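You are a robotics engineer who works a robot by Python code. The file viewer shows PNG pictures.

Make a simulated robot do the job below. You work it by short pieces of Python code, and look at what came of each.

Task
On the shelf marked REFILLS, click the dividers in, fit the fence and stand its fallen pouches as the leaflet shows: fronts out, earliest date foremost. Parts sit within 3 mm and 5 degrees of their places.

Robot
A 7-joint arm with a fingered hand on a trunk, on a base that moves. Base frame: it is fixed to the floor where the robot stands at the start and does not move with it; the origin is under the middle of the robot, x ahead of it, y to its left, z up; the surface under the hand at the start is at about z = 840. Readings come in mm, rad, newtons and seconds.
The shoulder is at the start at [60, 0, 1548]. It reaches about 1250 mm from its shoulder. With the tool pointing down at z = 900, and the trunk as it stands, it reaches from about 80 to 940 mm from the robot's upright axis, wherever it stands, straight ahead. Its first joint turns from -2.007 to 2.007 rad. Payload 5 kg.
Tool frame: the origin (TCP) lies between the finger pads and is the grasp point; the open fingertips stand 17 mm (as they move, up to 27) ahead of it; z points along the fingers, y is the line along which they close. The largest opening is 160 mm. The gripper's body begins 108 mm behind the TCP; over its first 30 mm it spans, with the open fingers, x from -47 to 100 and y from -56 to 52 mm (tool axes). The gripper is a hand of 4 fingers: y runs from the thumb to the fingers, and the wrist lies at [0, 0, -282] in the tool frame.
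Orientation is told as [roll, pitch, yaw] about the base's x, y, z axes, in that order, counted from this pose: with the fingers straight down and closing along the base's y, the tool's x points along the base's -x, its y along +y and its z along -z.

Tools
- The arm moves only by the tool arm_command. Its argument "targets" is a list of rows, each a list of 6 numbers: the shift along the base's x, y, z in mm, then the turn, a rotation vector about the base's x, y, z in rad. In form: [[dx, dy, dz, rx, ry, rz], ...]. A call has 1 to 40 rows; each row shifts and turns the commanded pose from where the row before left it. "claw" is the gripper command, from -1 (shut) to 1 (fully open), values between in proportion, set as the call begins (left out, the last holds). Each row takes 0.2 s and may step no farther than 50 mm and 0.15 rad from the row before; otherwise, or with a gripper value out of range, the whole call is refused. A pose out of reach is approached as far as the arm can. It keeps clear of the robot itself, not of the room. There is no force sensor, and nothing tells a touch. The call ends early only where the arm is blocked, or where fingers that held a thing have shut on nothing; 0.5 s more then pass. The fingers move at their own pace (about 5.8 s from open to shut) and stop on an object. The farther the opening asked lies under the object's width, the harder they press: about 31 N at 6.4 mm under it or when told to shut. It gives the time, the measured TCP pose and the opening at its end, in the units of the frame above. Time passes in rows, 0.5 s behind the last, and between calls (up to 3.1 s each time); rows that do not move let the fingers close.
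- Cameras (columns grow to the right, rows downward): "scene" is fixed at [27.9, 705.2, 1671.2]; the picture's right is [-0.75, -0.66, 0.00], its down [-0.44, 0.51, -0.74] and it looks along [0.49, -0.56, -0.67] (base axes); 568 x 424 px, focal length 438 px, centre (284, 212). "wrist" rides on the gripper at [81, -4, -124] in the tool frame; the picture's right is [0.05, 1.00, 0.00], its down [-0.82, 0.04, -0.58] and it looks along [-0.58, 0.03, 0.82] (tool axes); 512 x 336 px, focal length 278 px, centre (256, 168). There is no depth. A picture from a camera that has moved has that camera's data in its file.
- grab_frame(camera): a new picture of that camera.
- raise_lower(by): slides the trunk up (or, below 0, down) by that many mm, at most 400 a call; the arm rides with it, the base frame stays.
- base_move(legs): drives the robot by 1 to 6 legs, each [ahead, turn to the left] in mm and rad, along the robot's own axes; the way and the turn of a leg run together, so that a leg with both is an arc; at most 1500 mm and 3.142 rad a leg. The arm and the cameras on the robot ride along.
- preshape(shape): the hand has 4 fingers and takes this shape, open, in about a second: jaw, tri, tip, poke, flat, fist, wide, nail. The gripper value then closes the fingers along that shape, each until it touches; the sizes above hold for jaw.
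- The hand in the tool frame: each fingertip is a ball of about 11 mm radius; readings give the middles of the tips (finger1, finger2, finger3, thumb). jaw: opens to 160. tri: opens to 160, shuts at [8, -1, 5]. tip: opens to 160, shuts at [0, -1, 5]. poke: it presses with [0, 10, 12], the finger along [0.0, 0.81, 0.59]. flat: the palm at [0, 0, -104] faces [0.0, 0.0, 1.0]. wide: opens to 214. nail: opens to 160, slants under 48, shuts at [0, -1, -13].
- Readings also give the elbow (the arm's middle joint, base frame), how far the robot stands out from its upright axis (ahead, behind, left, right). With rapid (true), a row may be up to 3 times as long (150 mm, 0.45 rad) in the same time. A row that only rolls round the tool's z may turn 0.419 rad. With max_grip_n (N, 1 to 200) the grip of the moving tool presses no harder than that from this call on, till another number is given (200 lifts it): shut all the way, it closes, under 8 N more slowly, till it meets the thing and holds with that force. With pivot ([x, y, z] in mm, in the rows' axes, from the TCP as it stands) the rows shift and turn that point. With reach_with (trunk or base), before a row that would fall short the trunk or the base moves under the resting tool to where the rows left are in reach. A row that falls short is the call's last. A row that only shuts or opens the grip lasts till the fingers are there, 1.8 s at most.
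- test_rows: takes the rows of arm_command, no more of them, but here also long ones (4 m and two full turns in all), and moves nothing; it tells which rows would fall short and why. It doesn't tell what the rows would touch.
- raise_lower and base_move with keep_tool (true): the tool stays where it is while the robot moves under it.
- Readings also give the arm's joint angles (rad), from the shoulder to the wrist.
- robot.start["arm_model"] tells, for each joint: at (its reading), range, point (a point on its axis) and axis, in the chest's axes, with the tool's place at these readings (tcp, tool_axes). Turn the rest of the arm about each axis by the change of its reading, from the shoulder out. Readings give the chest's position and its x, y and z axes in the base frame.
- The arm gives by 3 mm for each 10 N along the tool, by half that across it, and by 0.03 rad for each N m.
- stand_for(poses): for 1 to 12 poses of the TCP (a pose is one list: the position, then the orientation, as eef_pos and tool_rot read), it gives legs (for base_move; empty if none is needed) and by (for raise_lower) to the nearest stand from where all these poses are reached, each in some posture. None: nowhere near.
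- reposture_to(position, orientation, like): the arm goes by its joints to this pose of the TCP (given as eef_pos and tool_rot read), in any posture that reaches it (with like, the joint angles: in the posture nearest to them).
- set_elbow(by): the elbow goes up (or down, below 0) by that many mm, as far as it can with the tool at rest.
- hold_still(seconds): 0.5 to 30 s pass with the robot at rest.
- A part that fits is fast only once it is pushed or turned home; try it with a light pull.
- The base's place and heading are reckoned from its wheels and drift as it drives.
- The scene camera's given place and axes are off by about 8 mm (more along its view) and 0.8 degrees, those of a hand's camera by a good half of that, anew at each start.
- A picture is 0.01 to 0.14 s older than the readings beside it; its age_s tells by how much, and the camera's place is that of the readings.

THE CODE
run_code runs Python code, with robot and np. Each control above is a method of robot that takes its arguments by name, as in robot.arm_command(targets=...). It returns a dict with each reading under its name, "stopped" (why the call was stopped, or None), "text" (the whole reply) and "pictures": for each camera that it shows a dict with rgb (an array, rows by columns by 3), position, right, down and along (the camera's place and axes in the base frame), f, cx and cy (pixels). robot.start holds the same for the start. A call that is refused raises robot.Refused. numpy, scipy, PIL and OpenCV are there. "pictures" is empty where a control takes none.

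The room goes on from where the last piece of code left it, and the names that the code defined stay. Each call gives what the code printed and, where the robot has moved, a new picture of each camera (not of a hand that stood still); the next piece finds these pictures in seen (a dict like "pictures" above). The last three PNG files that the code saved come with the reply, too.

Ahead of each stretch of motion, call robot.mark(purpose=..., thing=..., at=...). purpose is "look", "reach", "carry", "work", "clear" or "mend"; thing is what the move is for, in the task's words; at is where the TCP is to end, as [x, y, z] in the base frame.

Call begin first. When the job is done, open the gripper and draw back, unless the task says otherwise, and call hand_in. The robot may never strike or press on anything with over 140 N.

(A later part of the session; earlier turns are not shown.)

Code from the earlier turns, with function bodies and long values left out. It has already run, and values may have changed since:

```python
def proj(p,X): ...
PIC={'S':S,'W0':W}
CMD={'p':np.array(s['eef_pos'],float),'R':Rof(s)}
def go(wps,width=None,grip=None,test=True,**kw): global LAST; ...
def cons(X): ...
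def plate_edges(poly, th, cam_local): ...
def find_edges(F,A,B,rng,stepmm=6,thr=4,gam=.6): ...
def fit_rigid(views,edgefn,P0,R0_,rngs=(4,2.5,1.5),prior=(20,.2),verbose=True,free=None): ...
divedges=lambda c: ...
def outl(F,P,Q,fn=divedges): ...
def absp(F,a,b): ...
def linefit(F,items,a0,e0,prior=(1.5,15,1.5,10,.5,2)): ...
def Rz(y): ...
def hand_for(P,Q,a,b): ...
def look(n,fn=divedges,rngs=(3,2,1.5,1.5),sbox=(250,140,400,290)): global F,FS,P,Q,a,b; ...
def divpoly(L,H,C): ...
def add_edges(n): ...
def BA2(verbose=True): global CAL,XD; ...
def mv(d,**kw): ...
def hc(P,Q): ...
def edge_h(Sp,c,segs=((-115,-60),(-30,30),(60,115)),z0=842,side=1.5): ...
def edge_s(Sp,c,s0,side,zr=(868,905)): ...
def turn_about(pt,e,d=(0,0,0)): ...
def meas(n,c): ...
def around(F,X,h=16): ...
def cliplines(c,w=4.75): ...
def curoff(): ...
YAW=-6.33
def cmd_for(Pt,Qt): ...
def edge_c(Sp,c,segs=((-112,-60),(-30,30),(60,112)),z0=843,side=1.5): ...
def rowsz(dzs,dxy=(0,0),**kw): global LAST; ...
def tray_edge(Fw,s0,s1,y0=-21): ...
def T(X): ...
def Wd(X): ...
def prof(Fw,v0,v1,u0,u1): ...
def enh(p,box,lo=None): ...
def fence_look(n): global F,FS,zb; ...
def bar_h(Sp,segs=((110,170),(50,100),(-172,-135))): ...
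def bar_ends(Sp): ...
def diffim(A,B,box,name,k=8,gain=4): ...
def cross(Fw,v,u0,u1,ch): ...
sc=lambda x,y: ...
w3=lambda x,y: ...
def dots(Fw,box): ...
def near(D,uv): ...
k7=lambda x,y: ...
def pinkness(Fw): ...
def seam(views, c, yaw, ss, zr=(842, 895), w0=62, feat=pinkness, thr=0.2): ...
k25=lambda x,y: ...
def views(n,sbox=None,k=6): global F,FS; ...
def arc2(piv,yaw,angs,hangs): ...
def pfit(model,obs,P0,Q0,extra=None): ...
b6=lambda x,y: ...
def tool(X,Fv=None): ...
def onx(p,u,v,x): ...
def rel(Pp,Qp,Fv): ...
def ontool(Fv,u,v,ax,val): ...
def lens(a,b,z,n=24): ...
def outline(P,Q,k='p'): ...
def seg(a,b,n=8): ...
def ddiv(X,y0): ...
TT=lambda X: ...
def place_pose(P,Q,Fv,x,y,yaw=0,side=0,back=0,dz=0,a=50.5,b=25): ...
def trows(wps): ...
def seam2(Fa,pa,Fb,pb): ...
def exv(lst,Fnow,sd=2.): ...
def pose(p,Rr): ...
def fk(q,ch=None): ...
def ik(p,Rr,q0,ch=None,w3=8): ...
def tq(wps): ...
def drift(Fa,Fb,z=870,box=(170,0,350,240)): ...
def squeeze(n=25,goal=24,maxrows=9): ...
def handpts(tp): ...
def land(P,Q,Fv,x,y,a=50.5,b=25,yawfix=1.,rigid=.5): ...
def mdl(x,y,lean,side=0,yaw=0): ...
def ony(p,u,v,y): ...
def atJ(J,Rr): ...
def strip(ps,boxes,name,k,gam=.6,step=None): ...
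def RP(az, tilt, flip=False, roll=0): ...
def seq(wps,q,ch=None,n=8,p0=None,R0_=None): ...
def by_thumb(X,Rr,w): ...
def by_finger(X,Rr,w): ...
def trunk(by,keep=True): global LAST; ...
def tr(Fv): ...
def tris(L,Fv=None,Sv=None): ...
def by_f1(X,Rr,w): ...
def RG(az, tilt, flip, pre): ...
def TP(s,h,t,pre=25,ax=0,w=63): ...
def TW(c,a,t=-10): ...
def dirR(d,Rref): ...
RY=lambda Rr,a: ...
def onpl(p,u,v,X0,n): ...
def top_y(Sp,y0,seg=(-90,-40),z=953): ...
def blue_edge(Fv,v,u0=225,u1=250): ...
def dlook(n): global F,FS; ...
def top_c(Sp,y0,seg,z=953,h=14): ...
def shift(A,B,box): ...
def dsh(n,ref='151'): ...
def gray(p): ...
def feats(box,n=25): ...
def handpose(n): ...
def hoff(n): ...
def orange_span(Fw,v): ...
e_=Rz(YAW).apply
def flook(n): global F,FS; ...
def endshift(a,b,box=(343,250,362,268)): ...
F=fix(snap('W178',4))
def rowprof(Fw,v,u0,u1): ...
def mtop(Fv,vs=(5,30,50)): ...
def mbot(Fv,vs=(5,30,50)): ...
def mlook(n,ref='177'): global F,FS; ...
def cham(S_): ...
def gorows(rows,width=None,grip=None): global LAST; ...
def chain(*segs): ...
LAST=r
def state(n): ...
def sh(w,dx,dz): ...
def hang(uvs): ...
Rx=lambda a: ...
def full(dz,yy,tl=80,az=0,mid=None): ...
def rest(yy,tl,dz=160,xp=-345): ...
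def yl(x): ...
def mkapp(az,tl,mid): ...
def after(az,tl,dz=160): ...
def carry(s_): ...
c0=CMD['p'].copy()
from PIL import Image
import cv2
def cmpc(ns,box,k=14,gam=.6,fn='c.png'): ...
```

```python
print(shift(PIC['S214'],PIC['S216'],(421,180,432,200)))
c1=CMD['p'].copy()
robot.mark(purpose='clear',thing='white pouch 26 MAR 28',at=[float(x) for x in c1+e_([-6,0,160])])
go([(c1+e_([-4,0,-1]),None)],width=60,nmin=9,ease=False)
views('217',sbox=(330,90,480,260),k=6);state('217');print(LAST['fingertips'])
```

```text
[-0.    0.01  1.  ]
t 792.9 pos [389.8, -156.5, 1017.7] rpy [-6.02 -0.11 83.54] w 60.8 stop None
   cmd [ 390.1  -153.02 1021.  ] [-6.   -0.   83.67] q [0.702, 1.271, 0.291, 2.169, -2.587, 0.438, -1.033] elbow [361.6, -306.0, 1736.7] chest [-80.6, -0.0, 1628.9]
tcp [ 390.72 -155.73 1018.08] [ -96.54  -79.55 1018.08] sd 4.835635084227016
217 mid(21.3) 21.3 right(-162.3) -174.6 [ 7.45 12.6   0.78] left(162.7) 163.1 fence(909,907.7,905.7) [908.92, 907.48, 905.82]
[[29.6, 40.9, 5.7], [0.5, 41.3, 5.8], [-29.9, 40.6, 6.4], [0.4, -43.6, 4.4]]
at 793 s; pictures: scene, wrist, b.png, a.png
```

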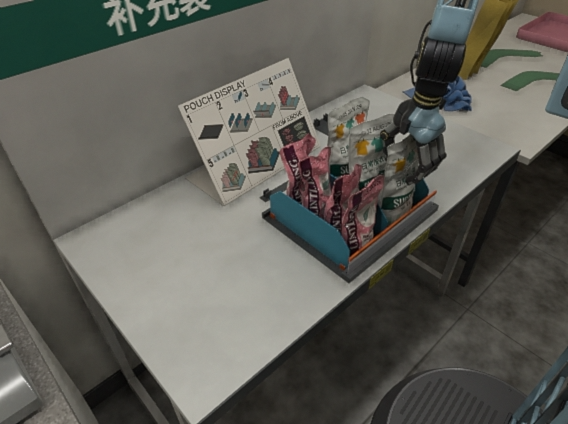

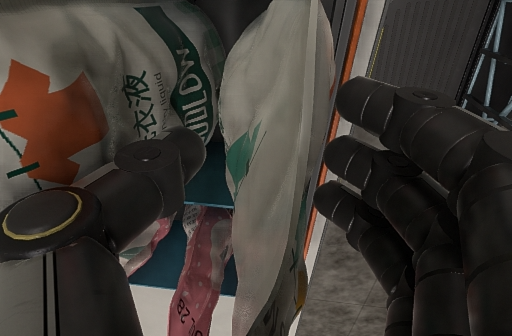

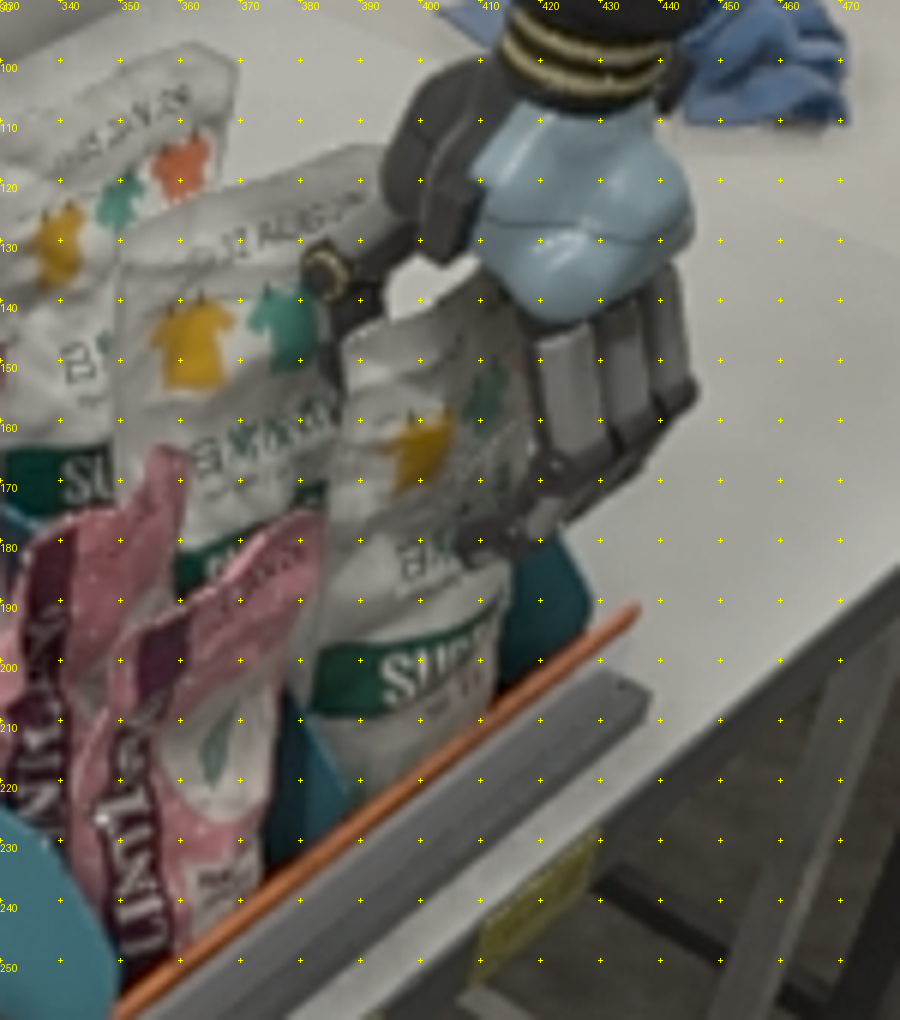

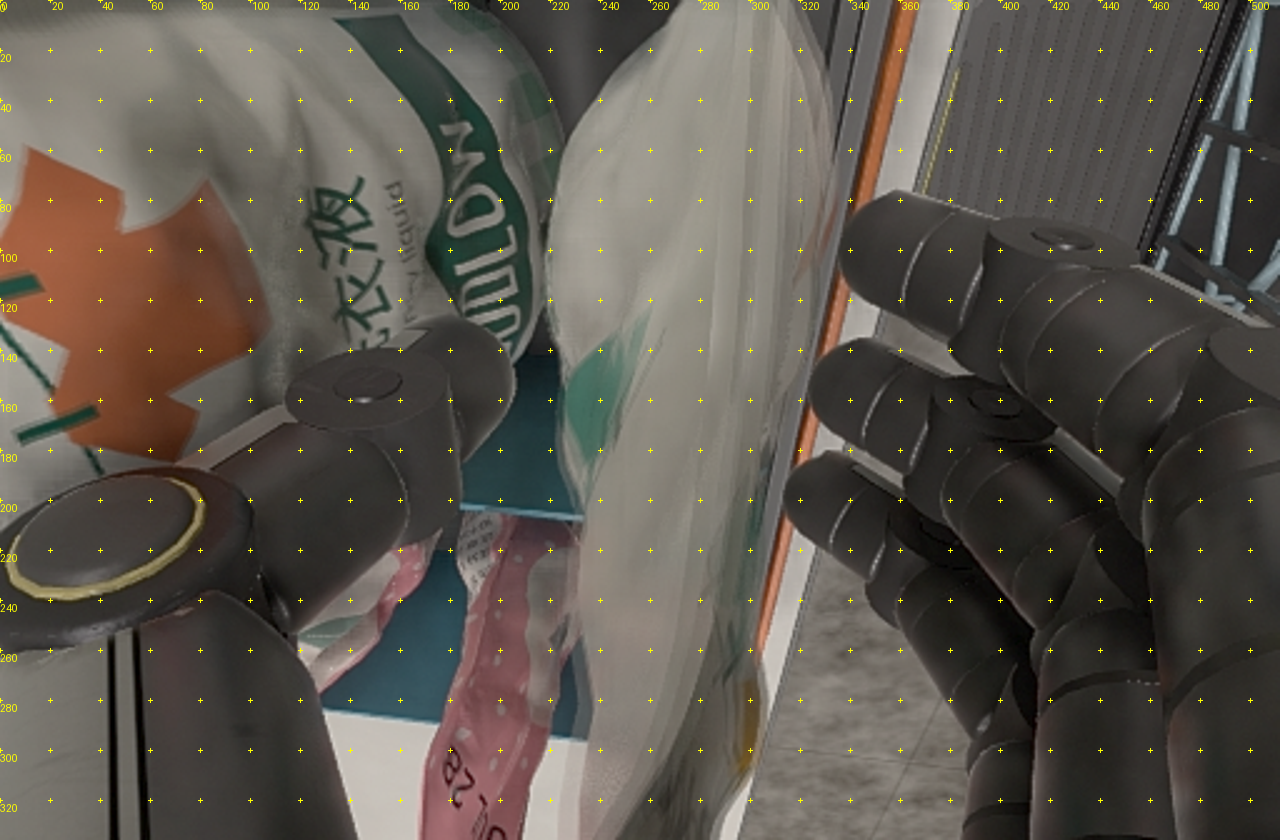

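```python
c2=CMD['p'].copy()
go([(c2+e_([-8,0,10]),None),(c2+e_([-9,0,170]),None)],v=22,blend=6)
views('218',sbox=(255,80,455,290),k=5);state('218')
```

```text
t 795.7 pos [381.1, -154.8, 1187.1] rpy [-6.07 -0.11 83.54] w 60.8 stop None
   cmd [ 381.16 -152.02 1191.  ] [-6.   -0.   83.67] q [0.67, 0.864, 0.293, 2.391, -2.37, 0.264, -1.134] elbow [305.5, -242.8, 1920.2] chest [-80.7, 0.2, 1628.5]
tcp [ 382.37 -155.37 1187.58] [-104.87  -80.1  1187.58] sd 4.4044234675360405
218 mid(21.3) 21.7 right(-162.3) -170.7 [5.5  5.27 0.74] left(162.7) 163.4 fence(909,907.7,905.7) [908.9, 907.66, 905.7]
at 796 s; pictures: scene, wrist, b.png, a.png
```

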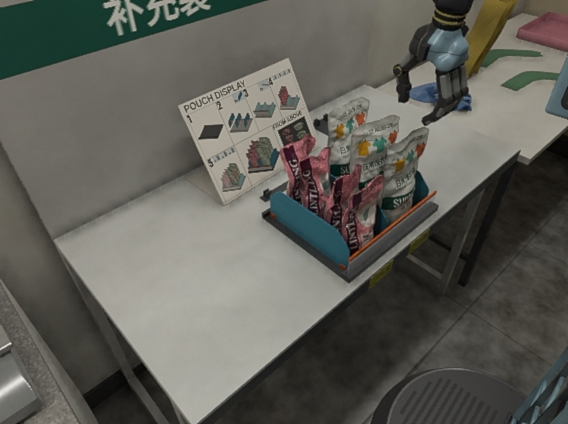

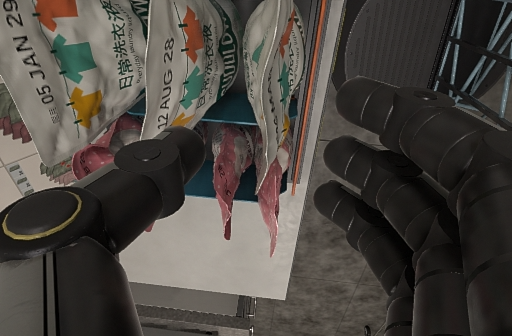

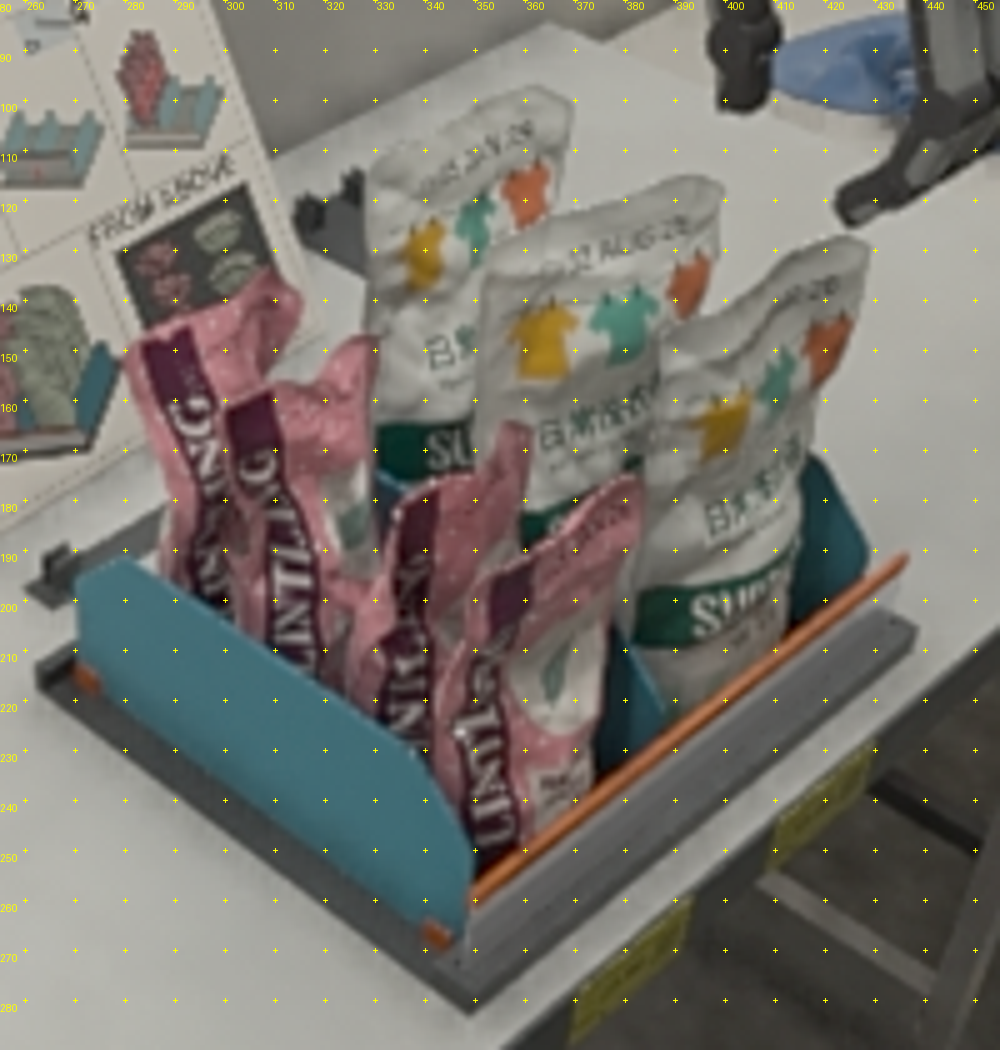

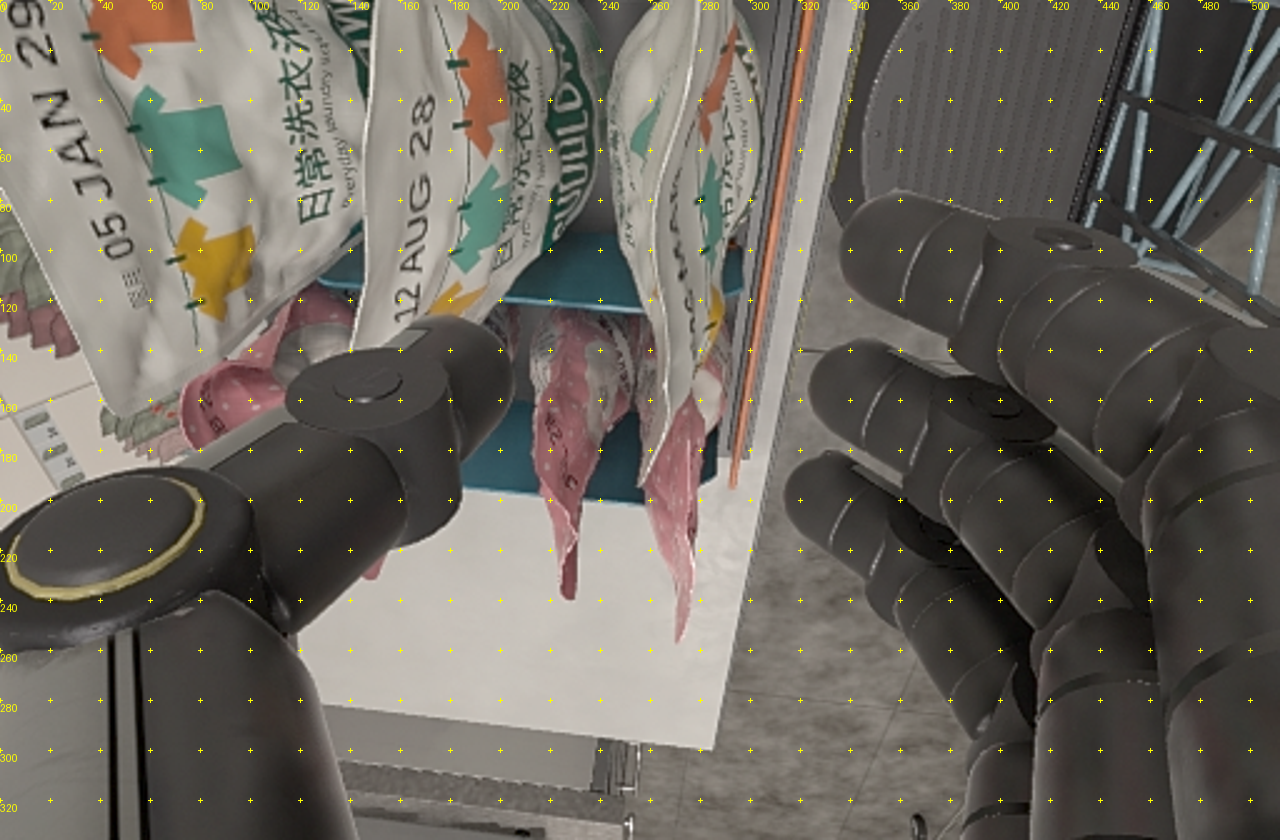

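```python
print(shift(PIC['S214'],PIC['S218'],(421,180,432,200)), shift(PIC['S190'],PIC['S218'],(421,180,432,200)))
c3=CMD['p'].copy()
pe=c3+e_([-25,-130,70])
robot.mark(purpose='clear',thing='pouch display',at=[float(x) for x in pe])
go([(c3+e_([-5,-20,35]),None),(pe,RP(YAW,16,True))],v=22,blend=15,width=160,nmin=16,test='only')
```

```text
[0.03 0.   1.  ] [0.   0.01 0.99]
16 every row is in reach
fingertips at the last pose, as now bent (base frame): [[301.0, -307.0, 1242.0], [304.0, -277.0, 1243.0], [307.0, -247.0, 1243.0], [384.0, -286.0, 1267.0]]
at 796 s; pictures: scene, wrist
```

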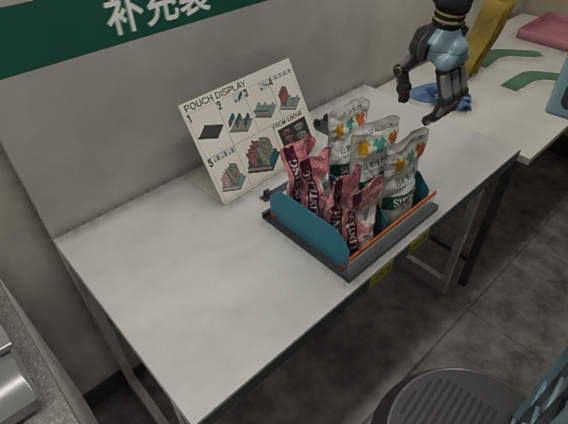

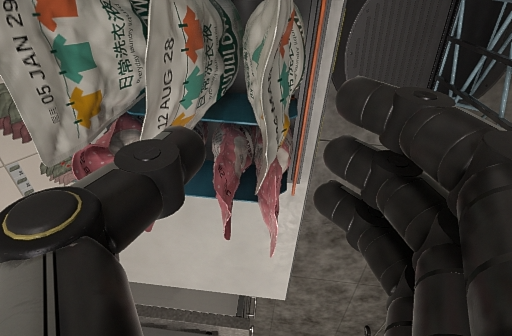

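```python
go([(c3+e_([-5,-20,35]),None),(pe,RP(YAW,16,True))],v=22,blend=15,width=160,nmin=16)
views('219',sbox=(255,80,455,290),k=5);state('219');print(shift(PIC['S190'],PIC['S219'],(421,180,432,200)))
```

```text
t 799.4 pos [341.6, -279.1, 1260.1] rpy [-15.7   -0.34  83.65] w 159.9 stop None
   cmd [ 341.98 -278.48 1261.  ] [-16.     0.    83.67] q [1.237, 0.754, 0.51, 2.454, -2.501, 0.248, -1.412] elbow [120.2, -342.8, 1965.4] chest [-80.9, -0.3, 1628.7]
tcp [ 342.6  -280.8  1259.04] [-130.58 -209.15 1259.04] sd 2.390929701429713
219 mid(21.3) 21.6 right(-162.3) -170.4 [4.91 4.89 0.79] left(162.7) 162.7 fence(909,907.7,905.7) [909.02, 907.65, 906.03]
[-0.05  0.09  1.  ]
at 799 s; pictures: scene, wrist, b.png, a.png
```

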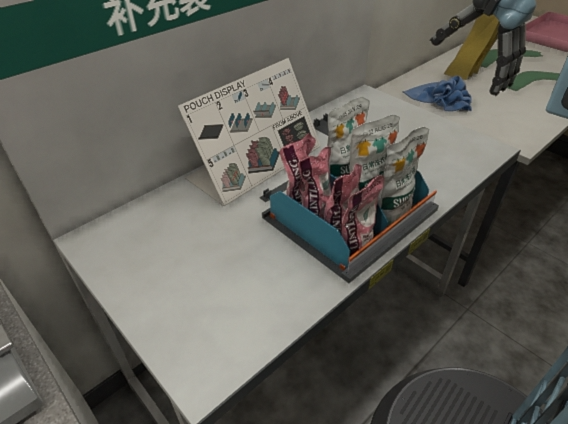

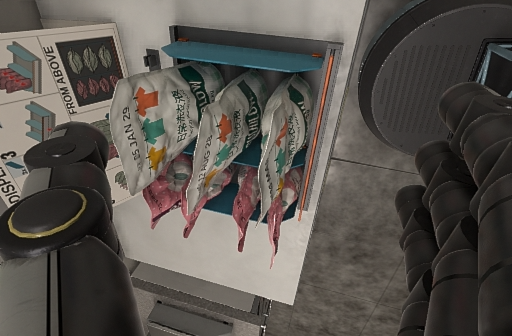

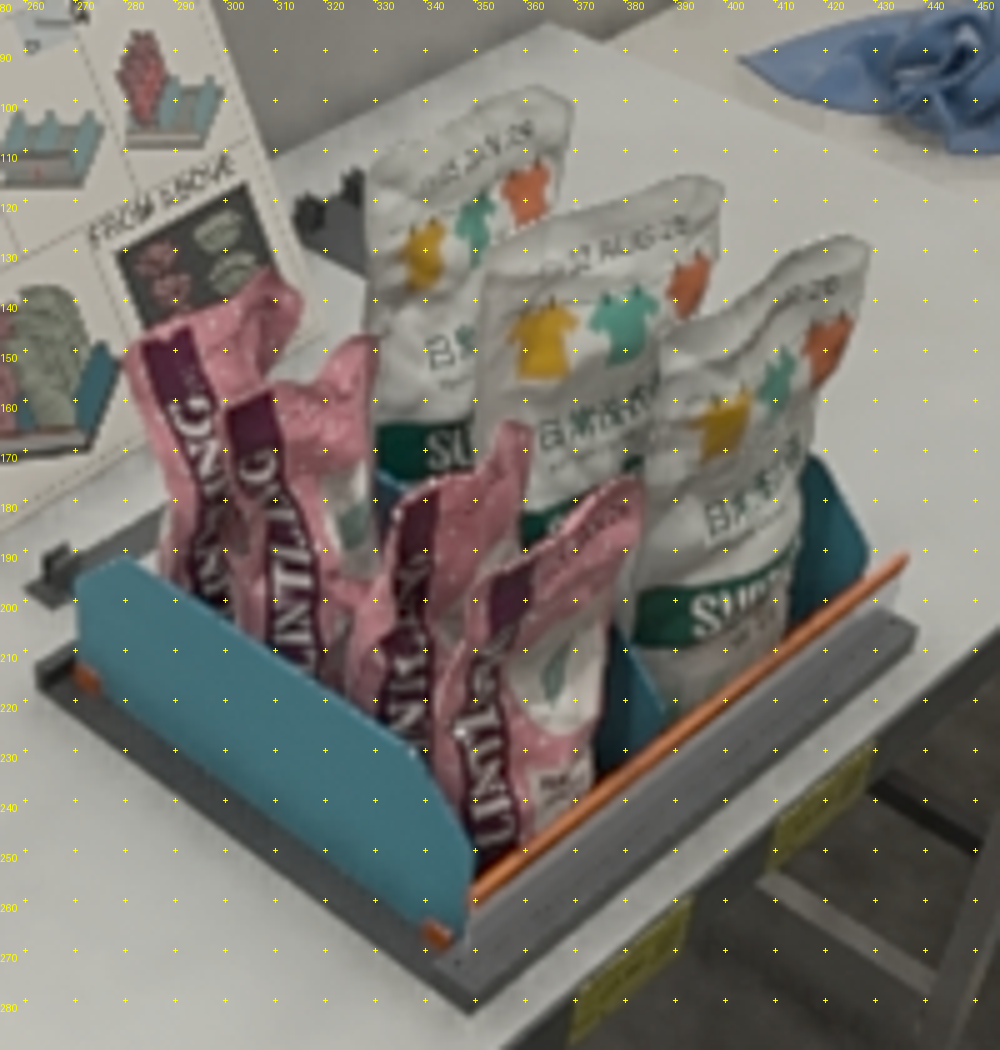

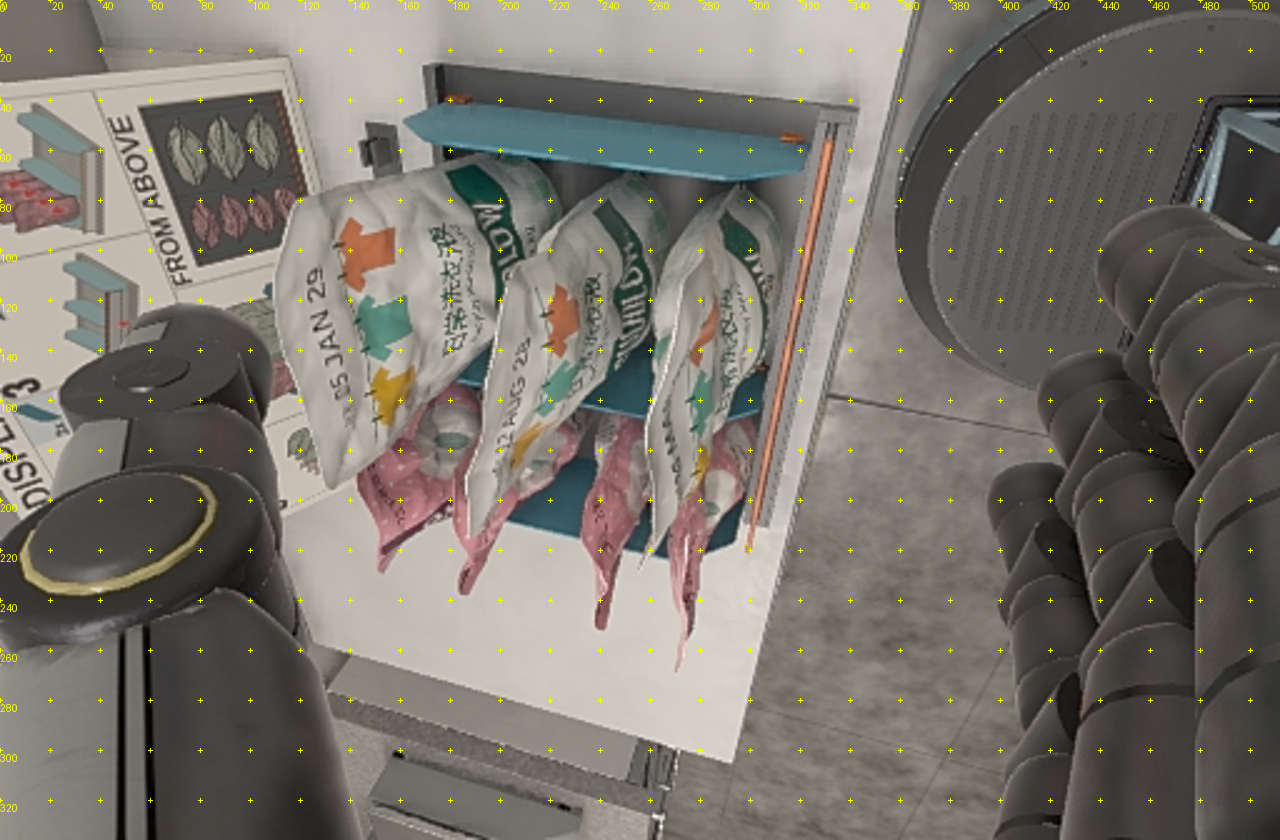

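```python
robot.hold_still(seconds=3)
views('220',sbox=(170,50,455,290),k=4);state('220')
for nm,b in dict(white1=(385,130,428,205),white2=(350,115,400,165),white3=(328,98,370,130),pink1=(345,180,385,250),pink4=(280,135,330,200),right=(421,180,432,200)).items():
    print(nm,shift(PIC['S218'],PIC['S220'],b))
from PIL import ImageDraw
box=(100,15,360,280);k=4.5
im=np.asarray(F['rgb'],float)[box[1]:box[3],box[0]:box[2]];im=(255*(im/255)**.7).clip(0,255).astype(np.uint8)
I=Image.fromarray(cv2.resize(im,None,fx=k,fy=k,interpolation=cv2.INTER_CUBIC));d=ImageDraw.Draw(I)
def dots(P,col):
    for p in P:
        u,v=(proj(F,Wd(p))-box[:2])*k;d.ellipse([u-1.5,v-1.5,u+1.5,v+1.5],fill=col)
for y in (164.3,19.1,-164.3): dots([[x,y,953] for x in np.arange(-100,120,20)],'red')
dots([[x,-165.8,843.5] for x in np.arange(-120,121,20)],'yellow')
dots([[-153,y,909] for y in np.arange(-180,181,30)],'lime')
I.save('a.png')
```

```text
tcp [ 342.61 -281.02 1258.93] [-130.54 -209.37 1258.93] sd 6.538062954775798
220 mid(21.3) 21.7 right(-162.3) -170.6 [4.96 4.93 0.79] left(162.7) 162.7 fence(909,907.7,905.7) [908.99, 907.66, 906.09]
white1 [-0.04  0.06  0.99]
white2 [-0.02 -0.04  1.  ]
white3 [ 0.03 -0.03  1.  ]
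pink1 [ 0.04 -0.    0.99]
pink4 [0.01 0.   1.  ]
right [-0.06  0.03  1.  ]
at 802 s; pictures: scene, wrist, b.png, a.png
```

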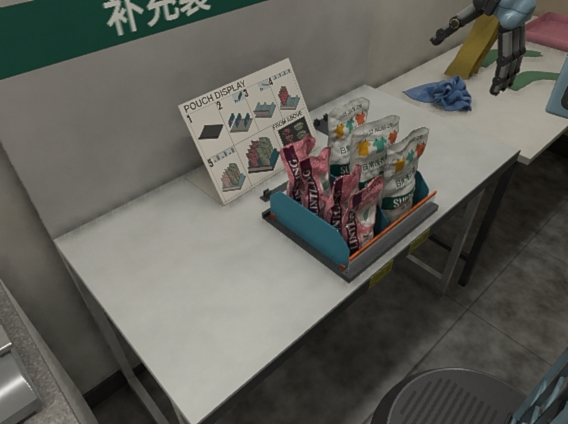

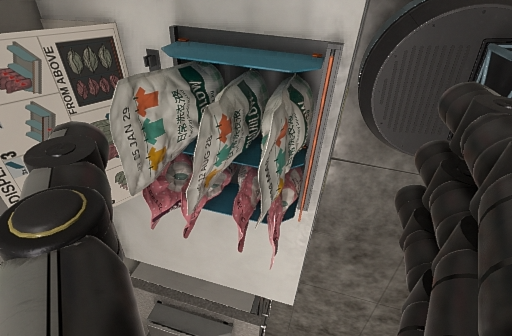

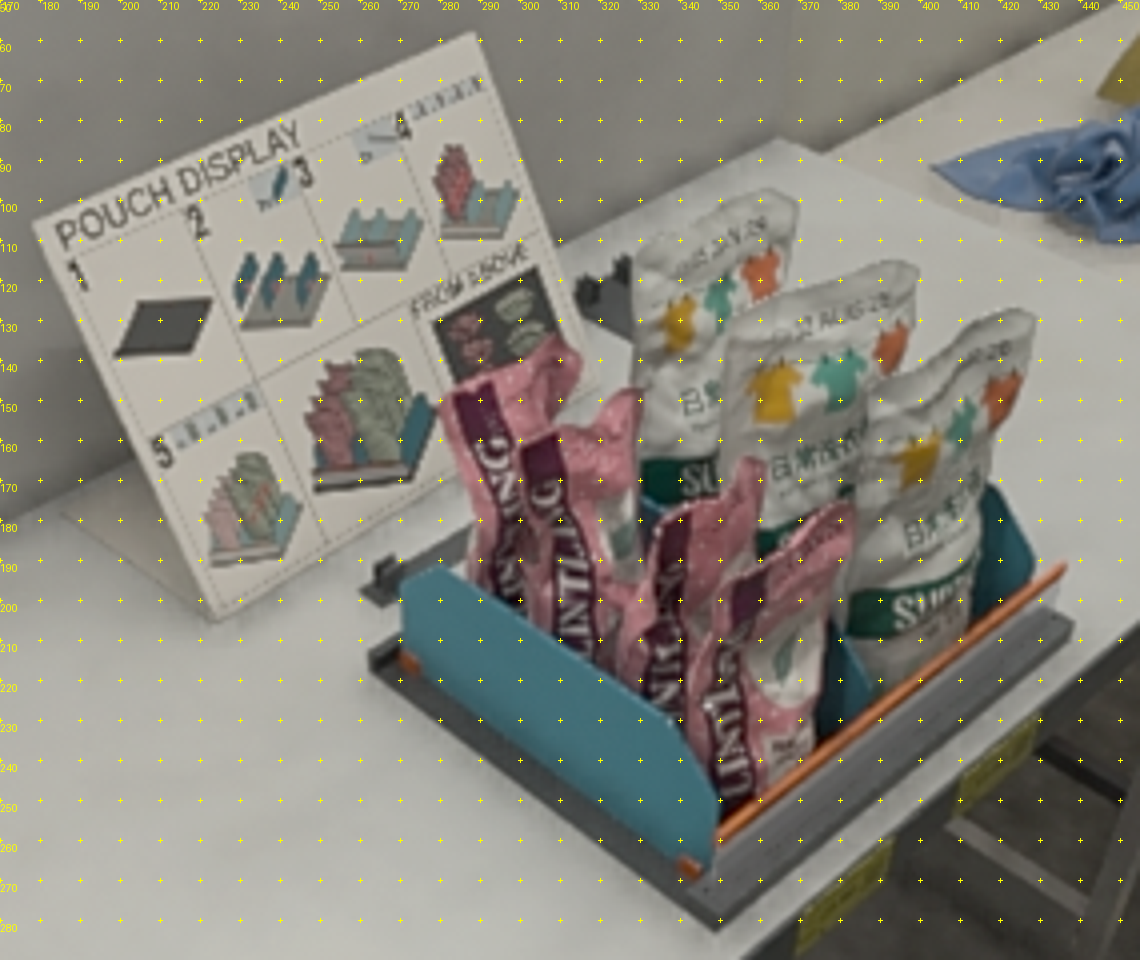

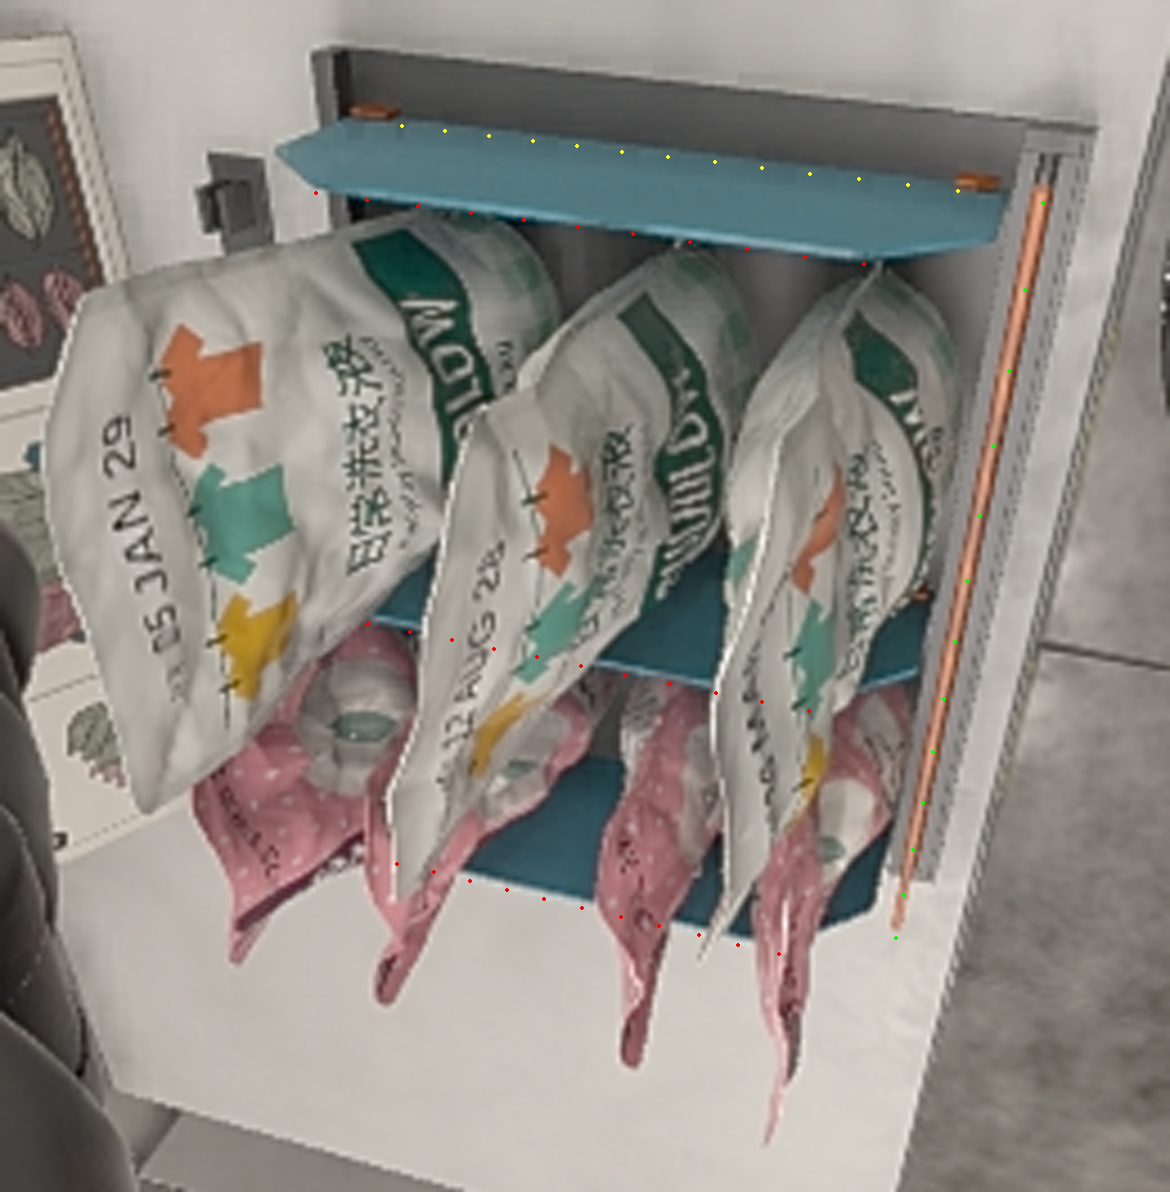

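```python
S0=robot.start['pictures']['scene']
print('leaflet since 190',shift(PIC['S190'],PIC['S220'],(180,58,300,130)))
for nm,b in dict(cloth=(402,76,474,113),leafL=(172,92,200,125),leafBL=(205,180,240,208),leafR=(265,50,310,90),tray=(335,262,375,285),rack=(256,184,272,204)).items(): print(nm,shift(S0,PIC['S220'],b))
a=np.asarray(S0['rgb']).astype(np.uint8);b=np.asarray(PIC['S220']['rgb']).astype(np.uint8)
Image.fromarray(cv2.resize(np.hstack([a,b]),None,fx=1.6,fy=1.6,interpolation=cv2.INTER_CUBIC)).save('a.png')
```

```text
leaflet since 190 [-0. -0.  1.]
cloth [-0.43 -0.11  0.91]
leafL [-2.18 -1.    0.98]
leafBL [ 0.26 -2.64  0.93]
leafR [-7.91 -3.18  0.97]
tray [-0.09  0.07  0.95]
rack [-1.2   0.1   0.85]
at 802 s; pictures: a.png
```

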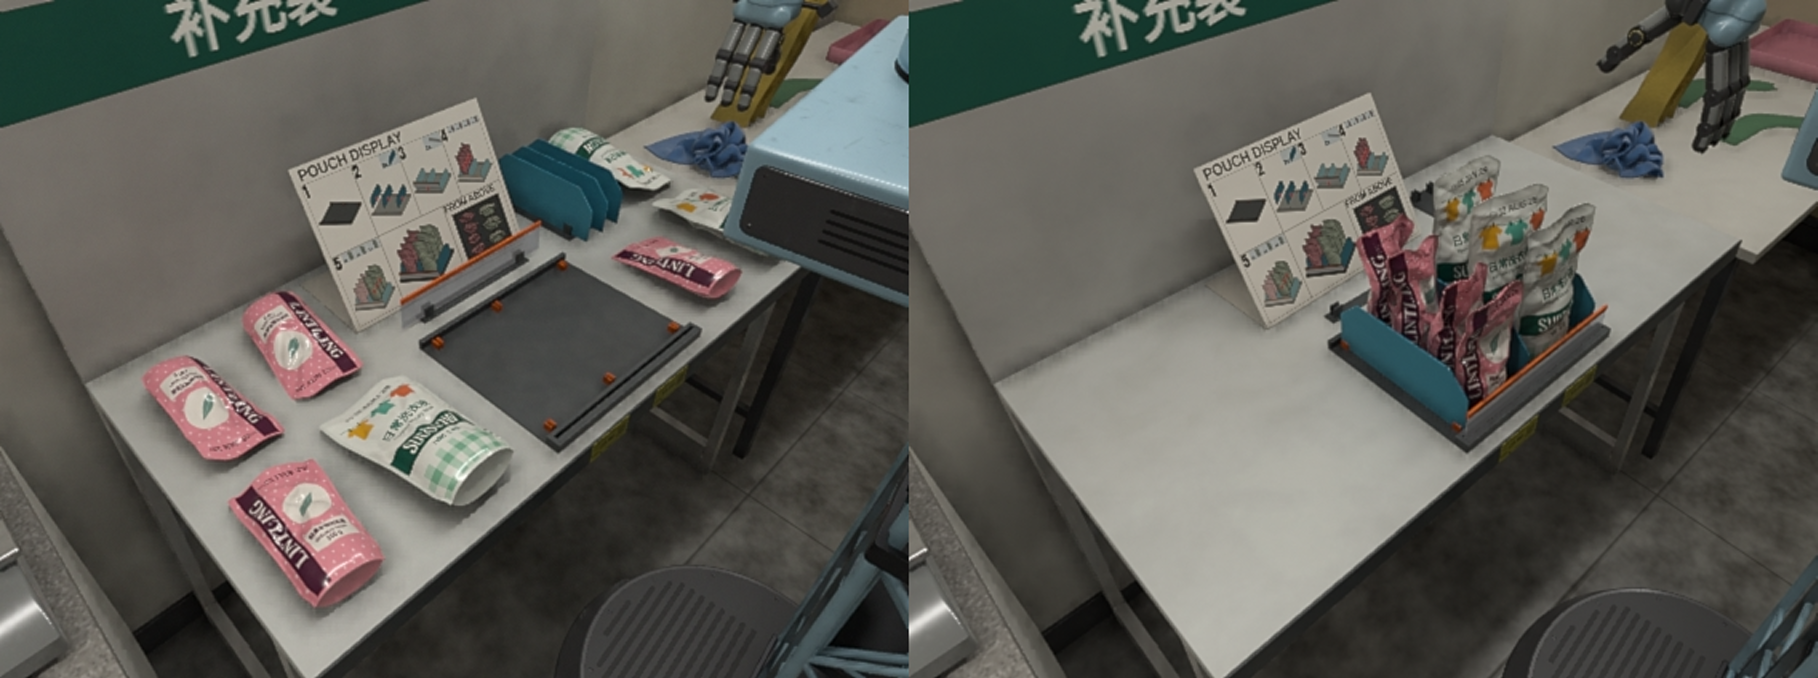

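Request:
hand_in()

```text
Handed in.
```

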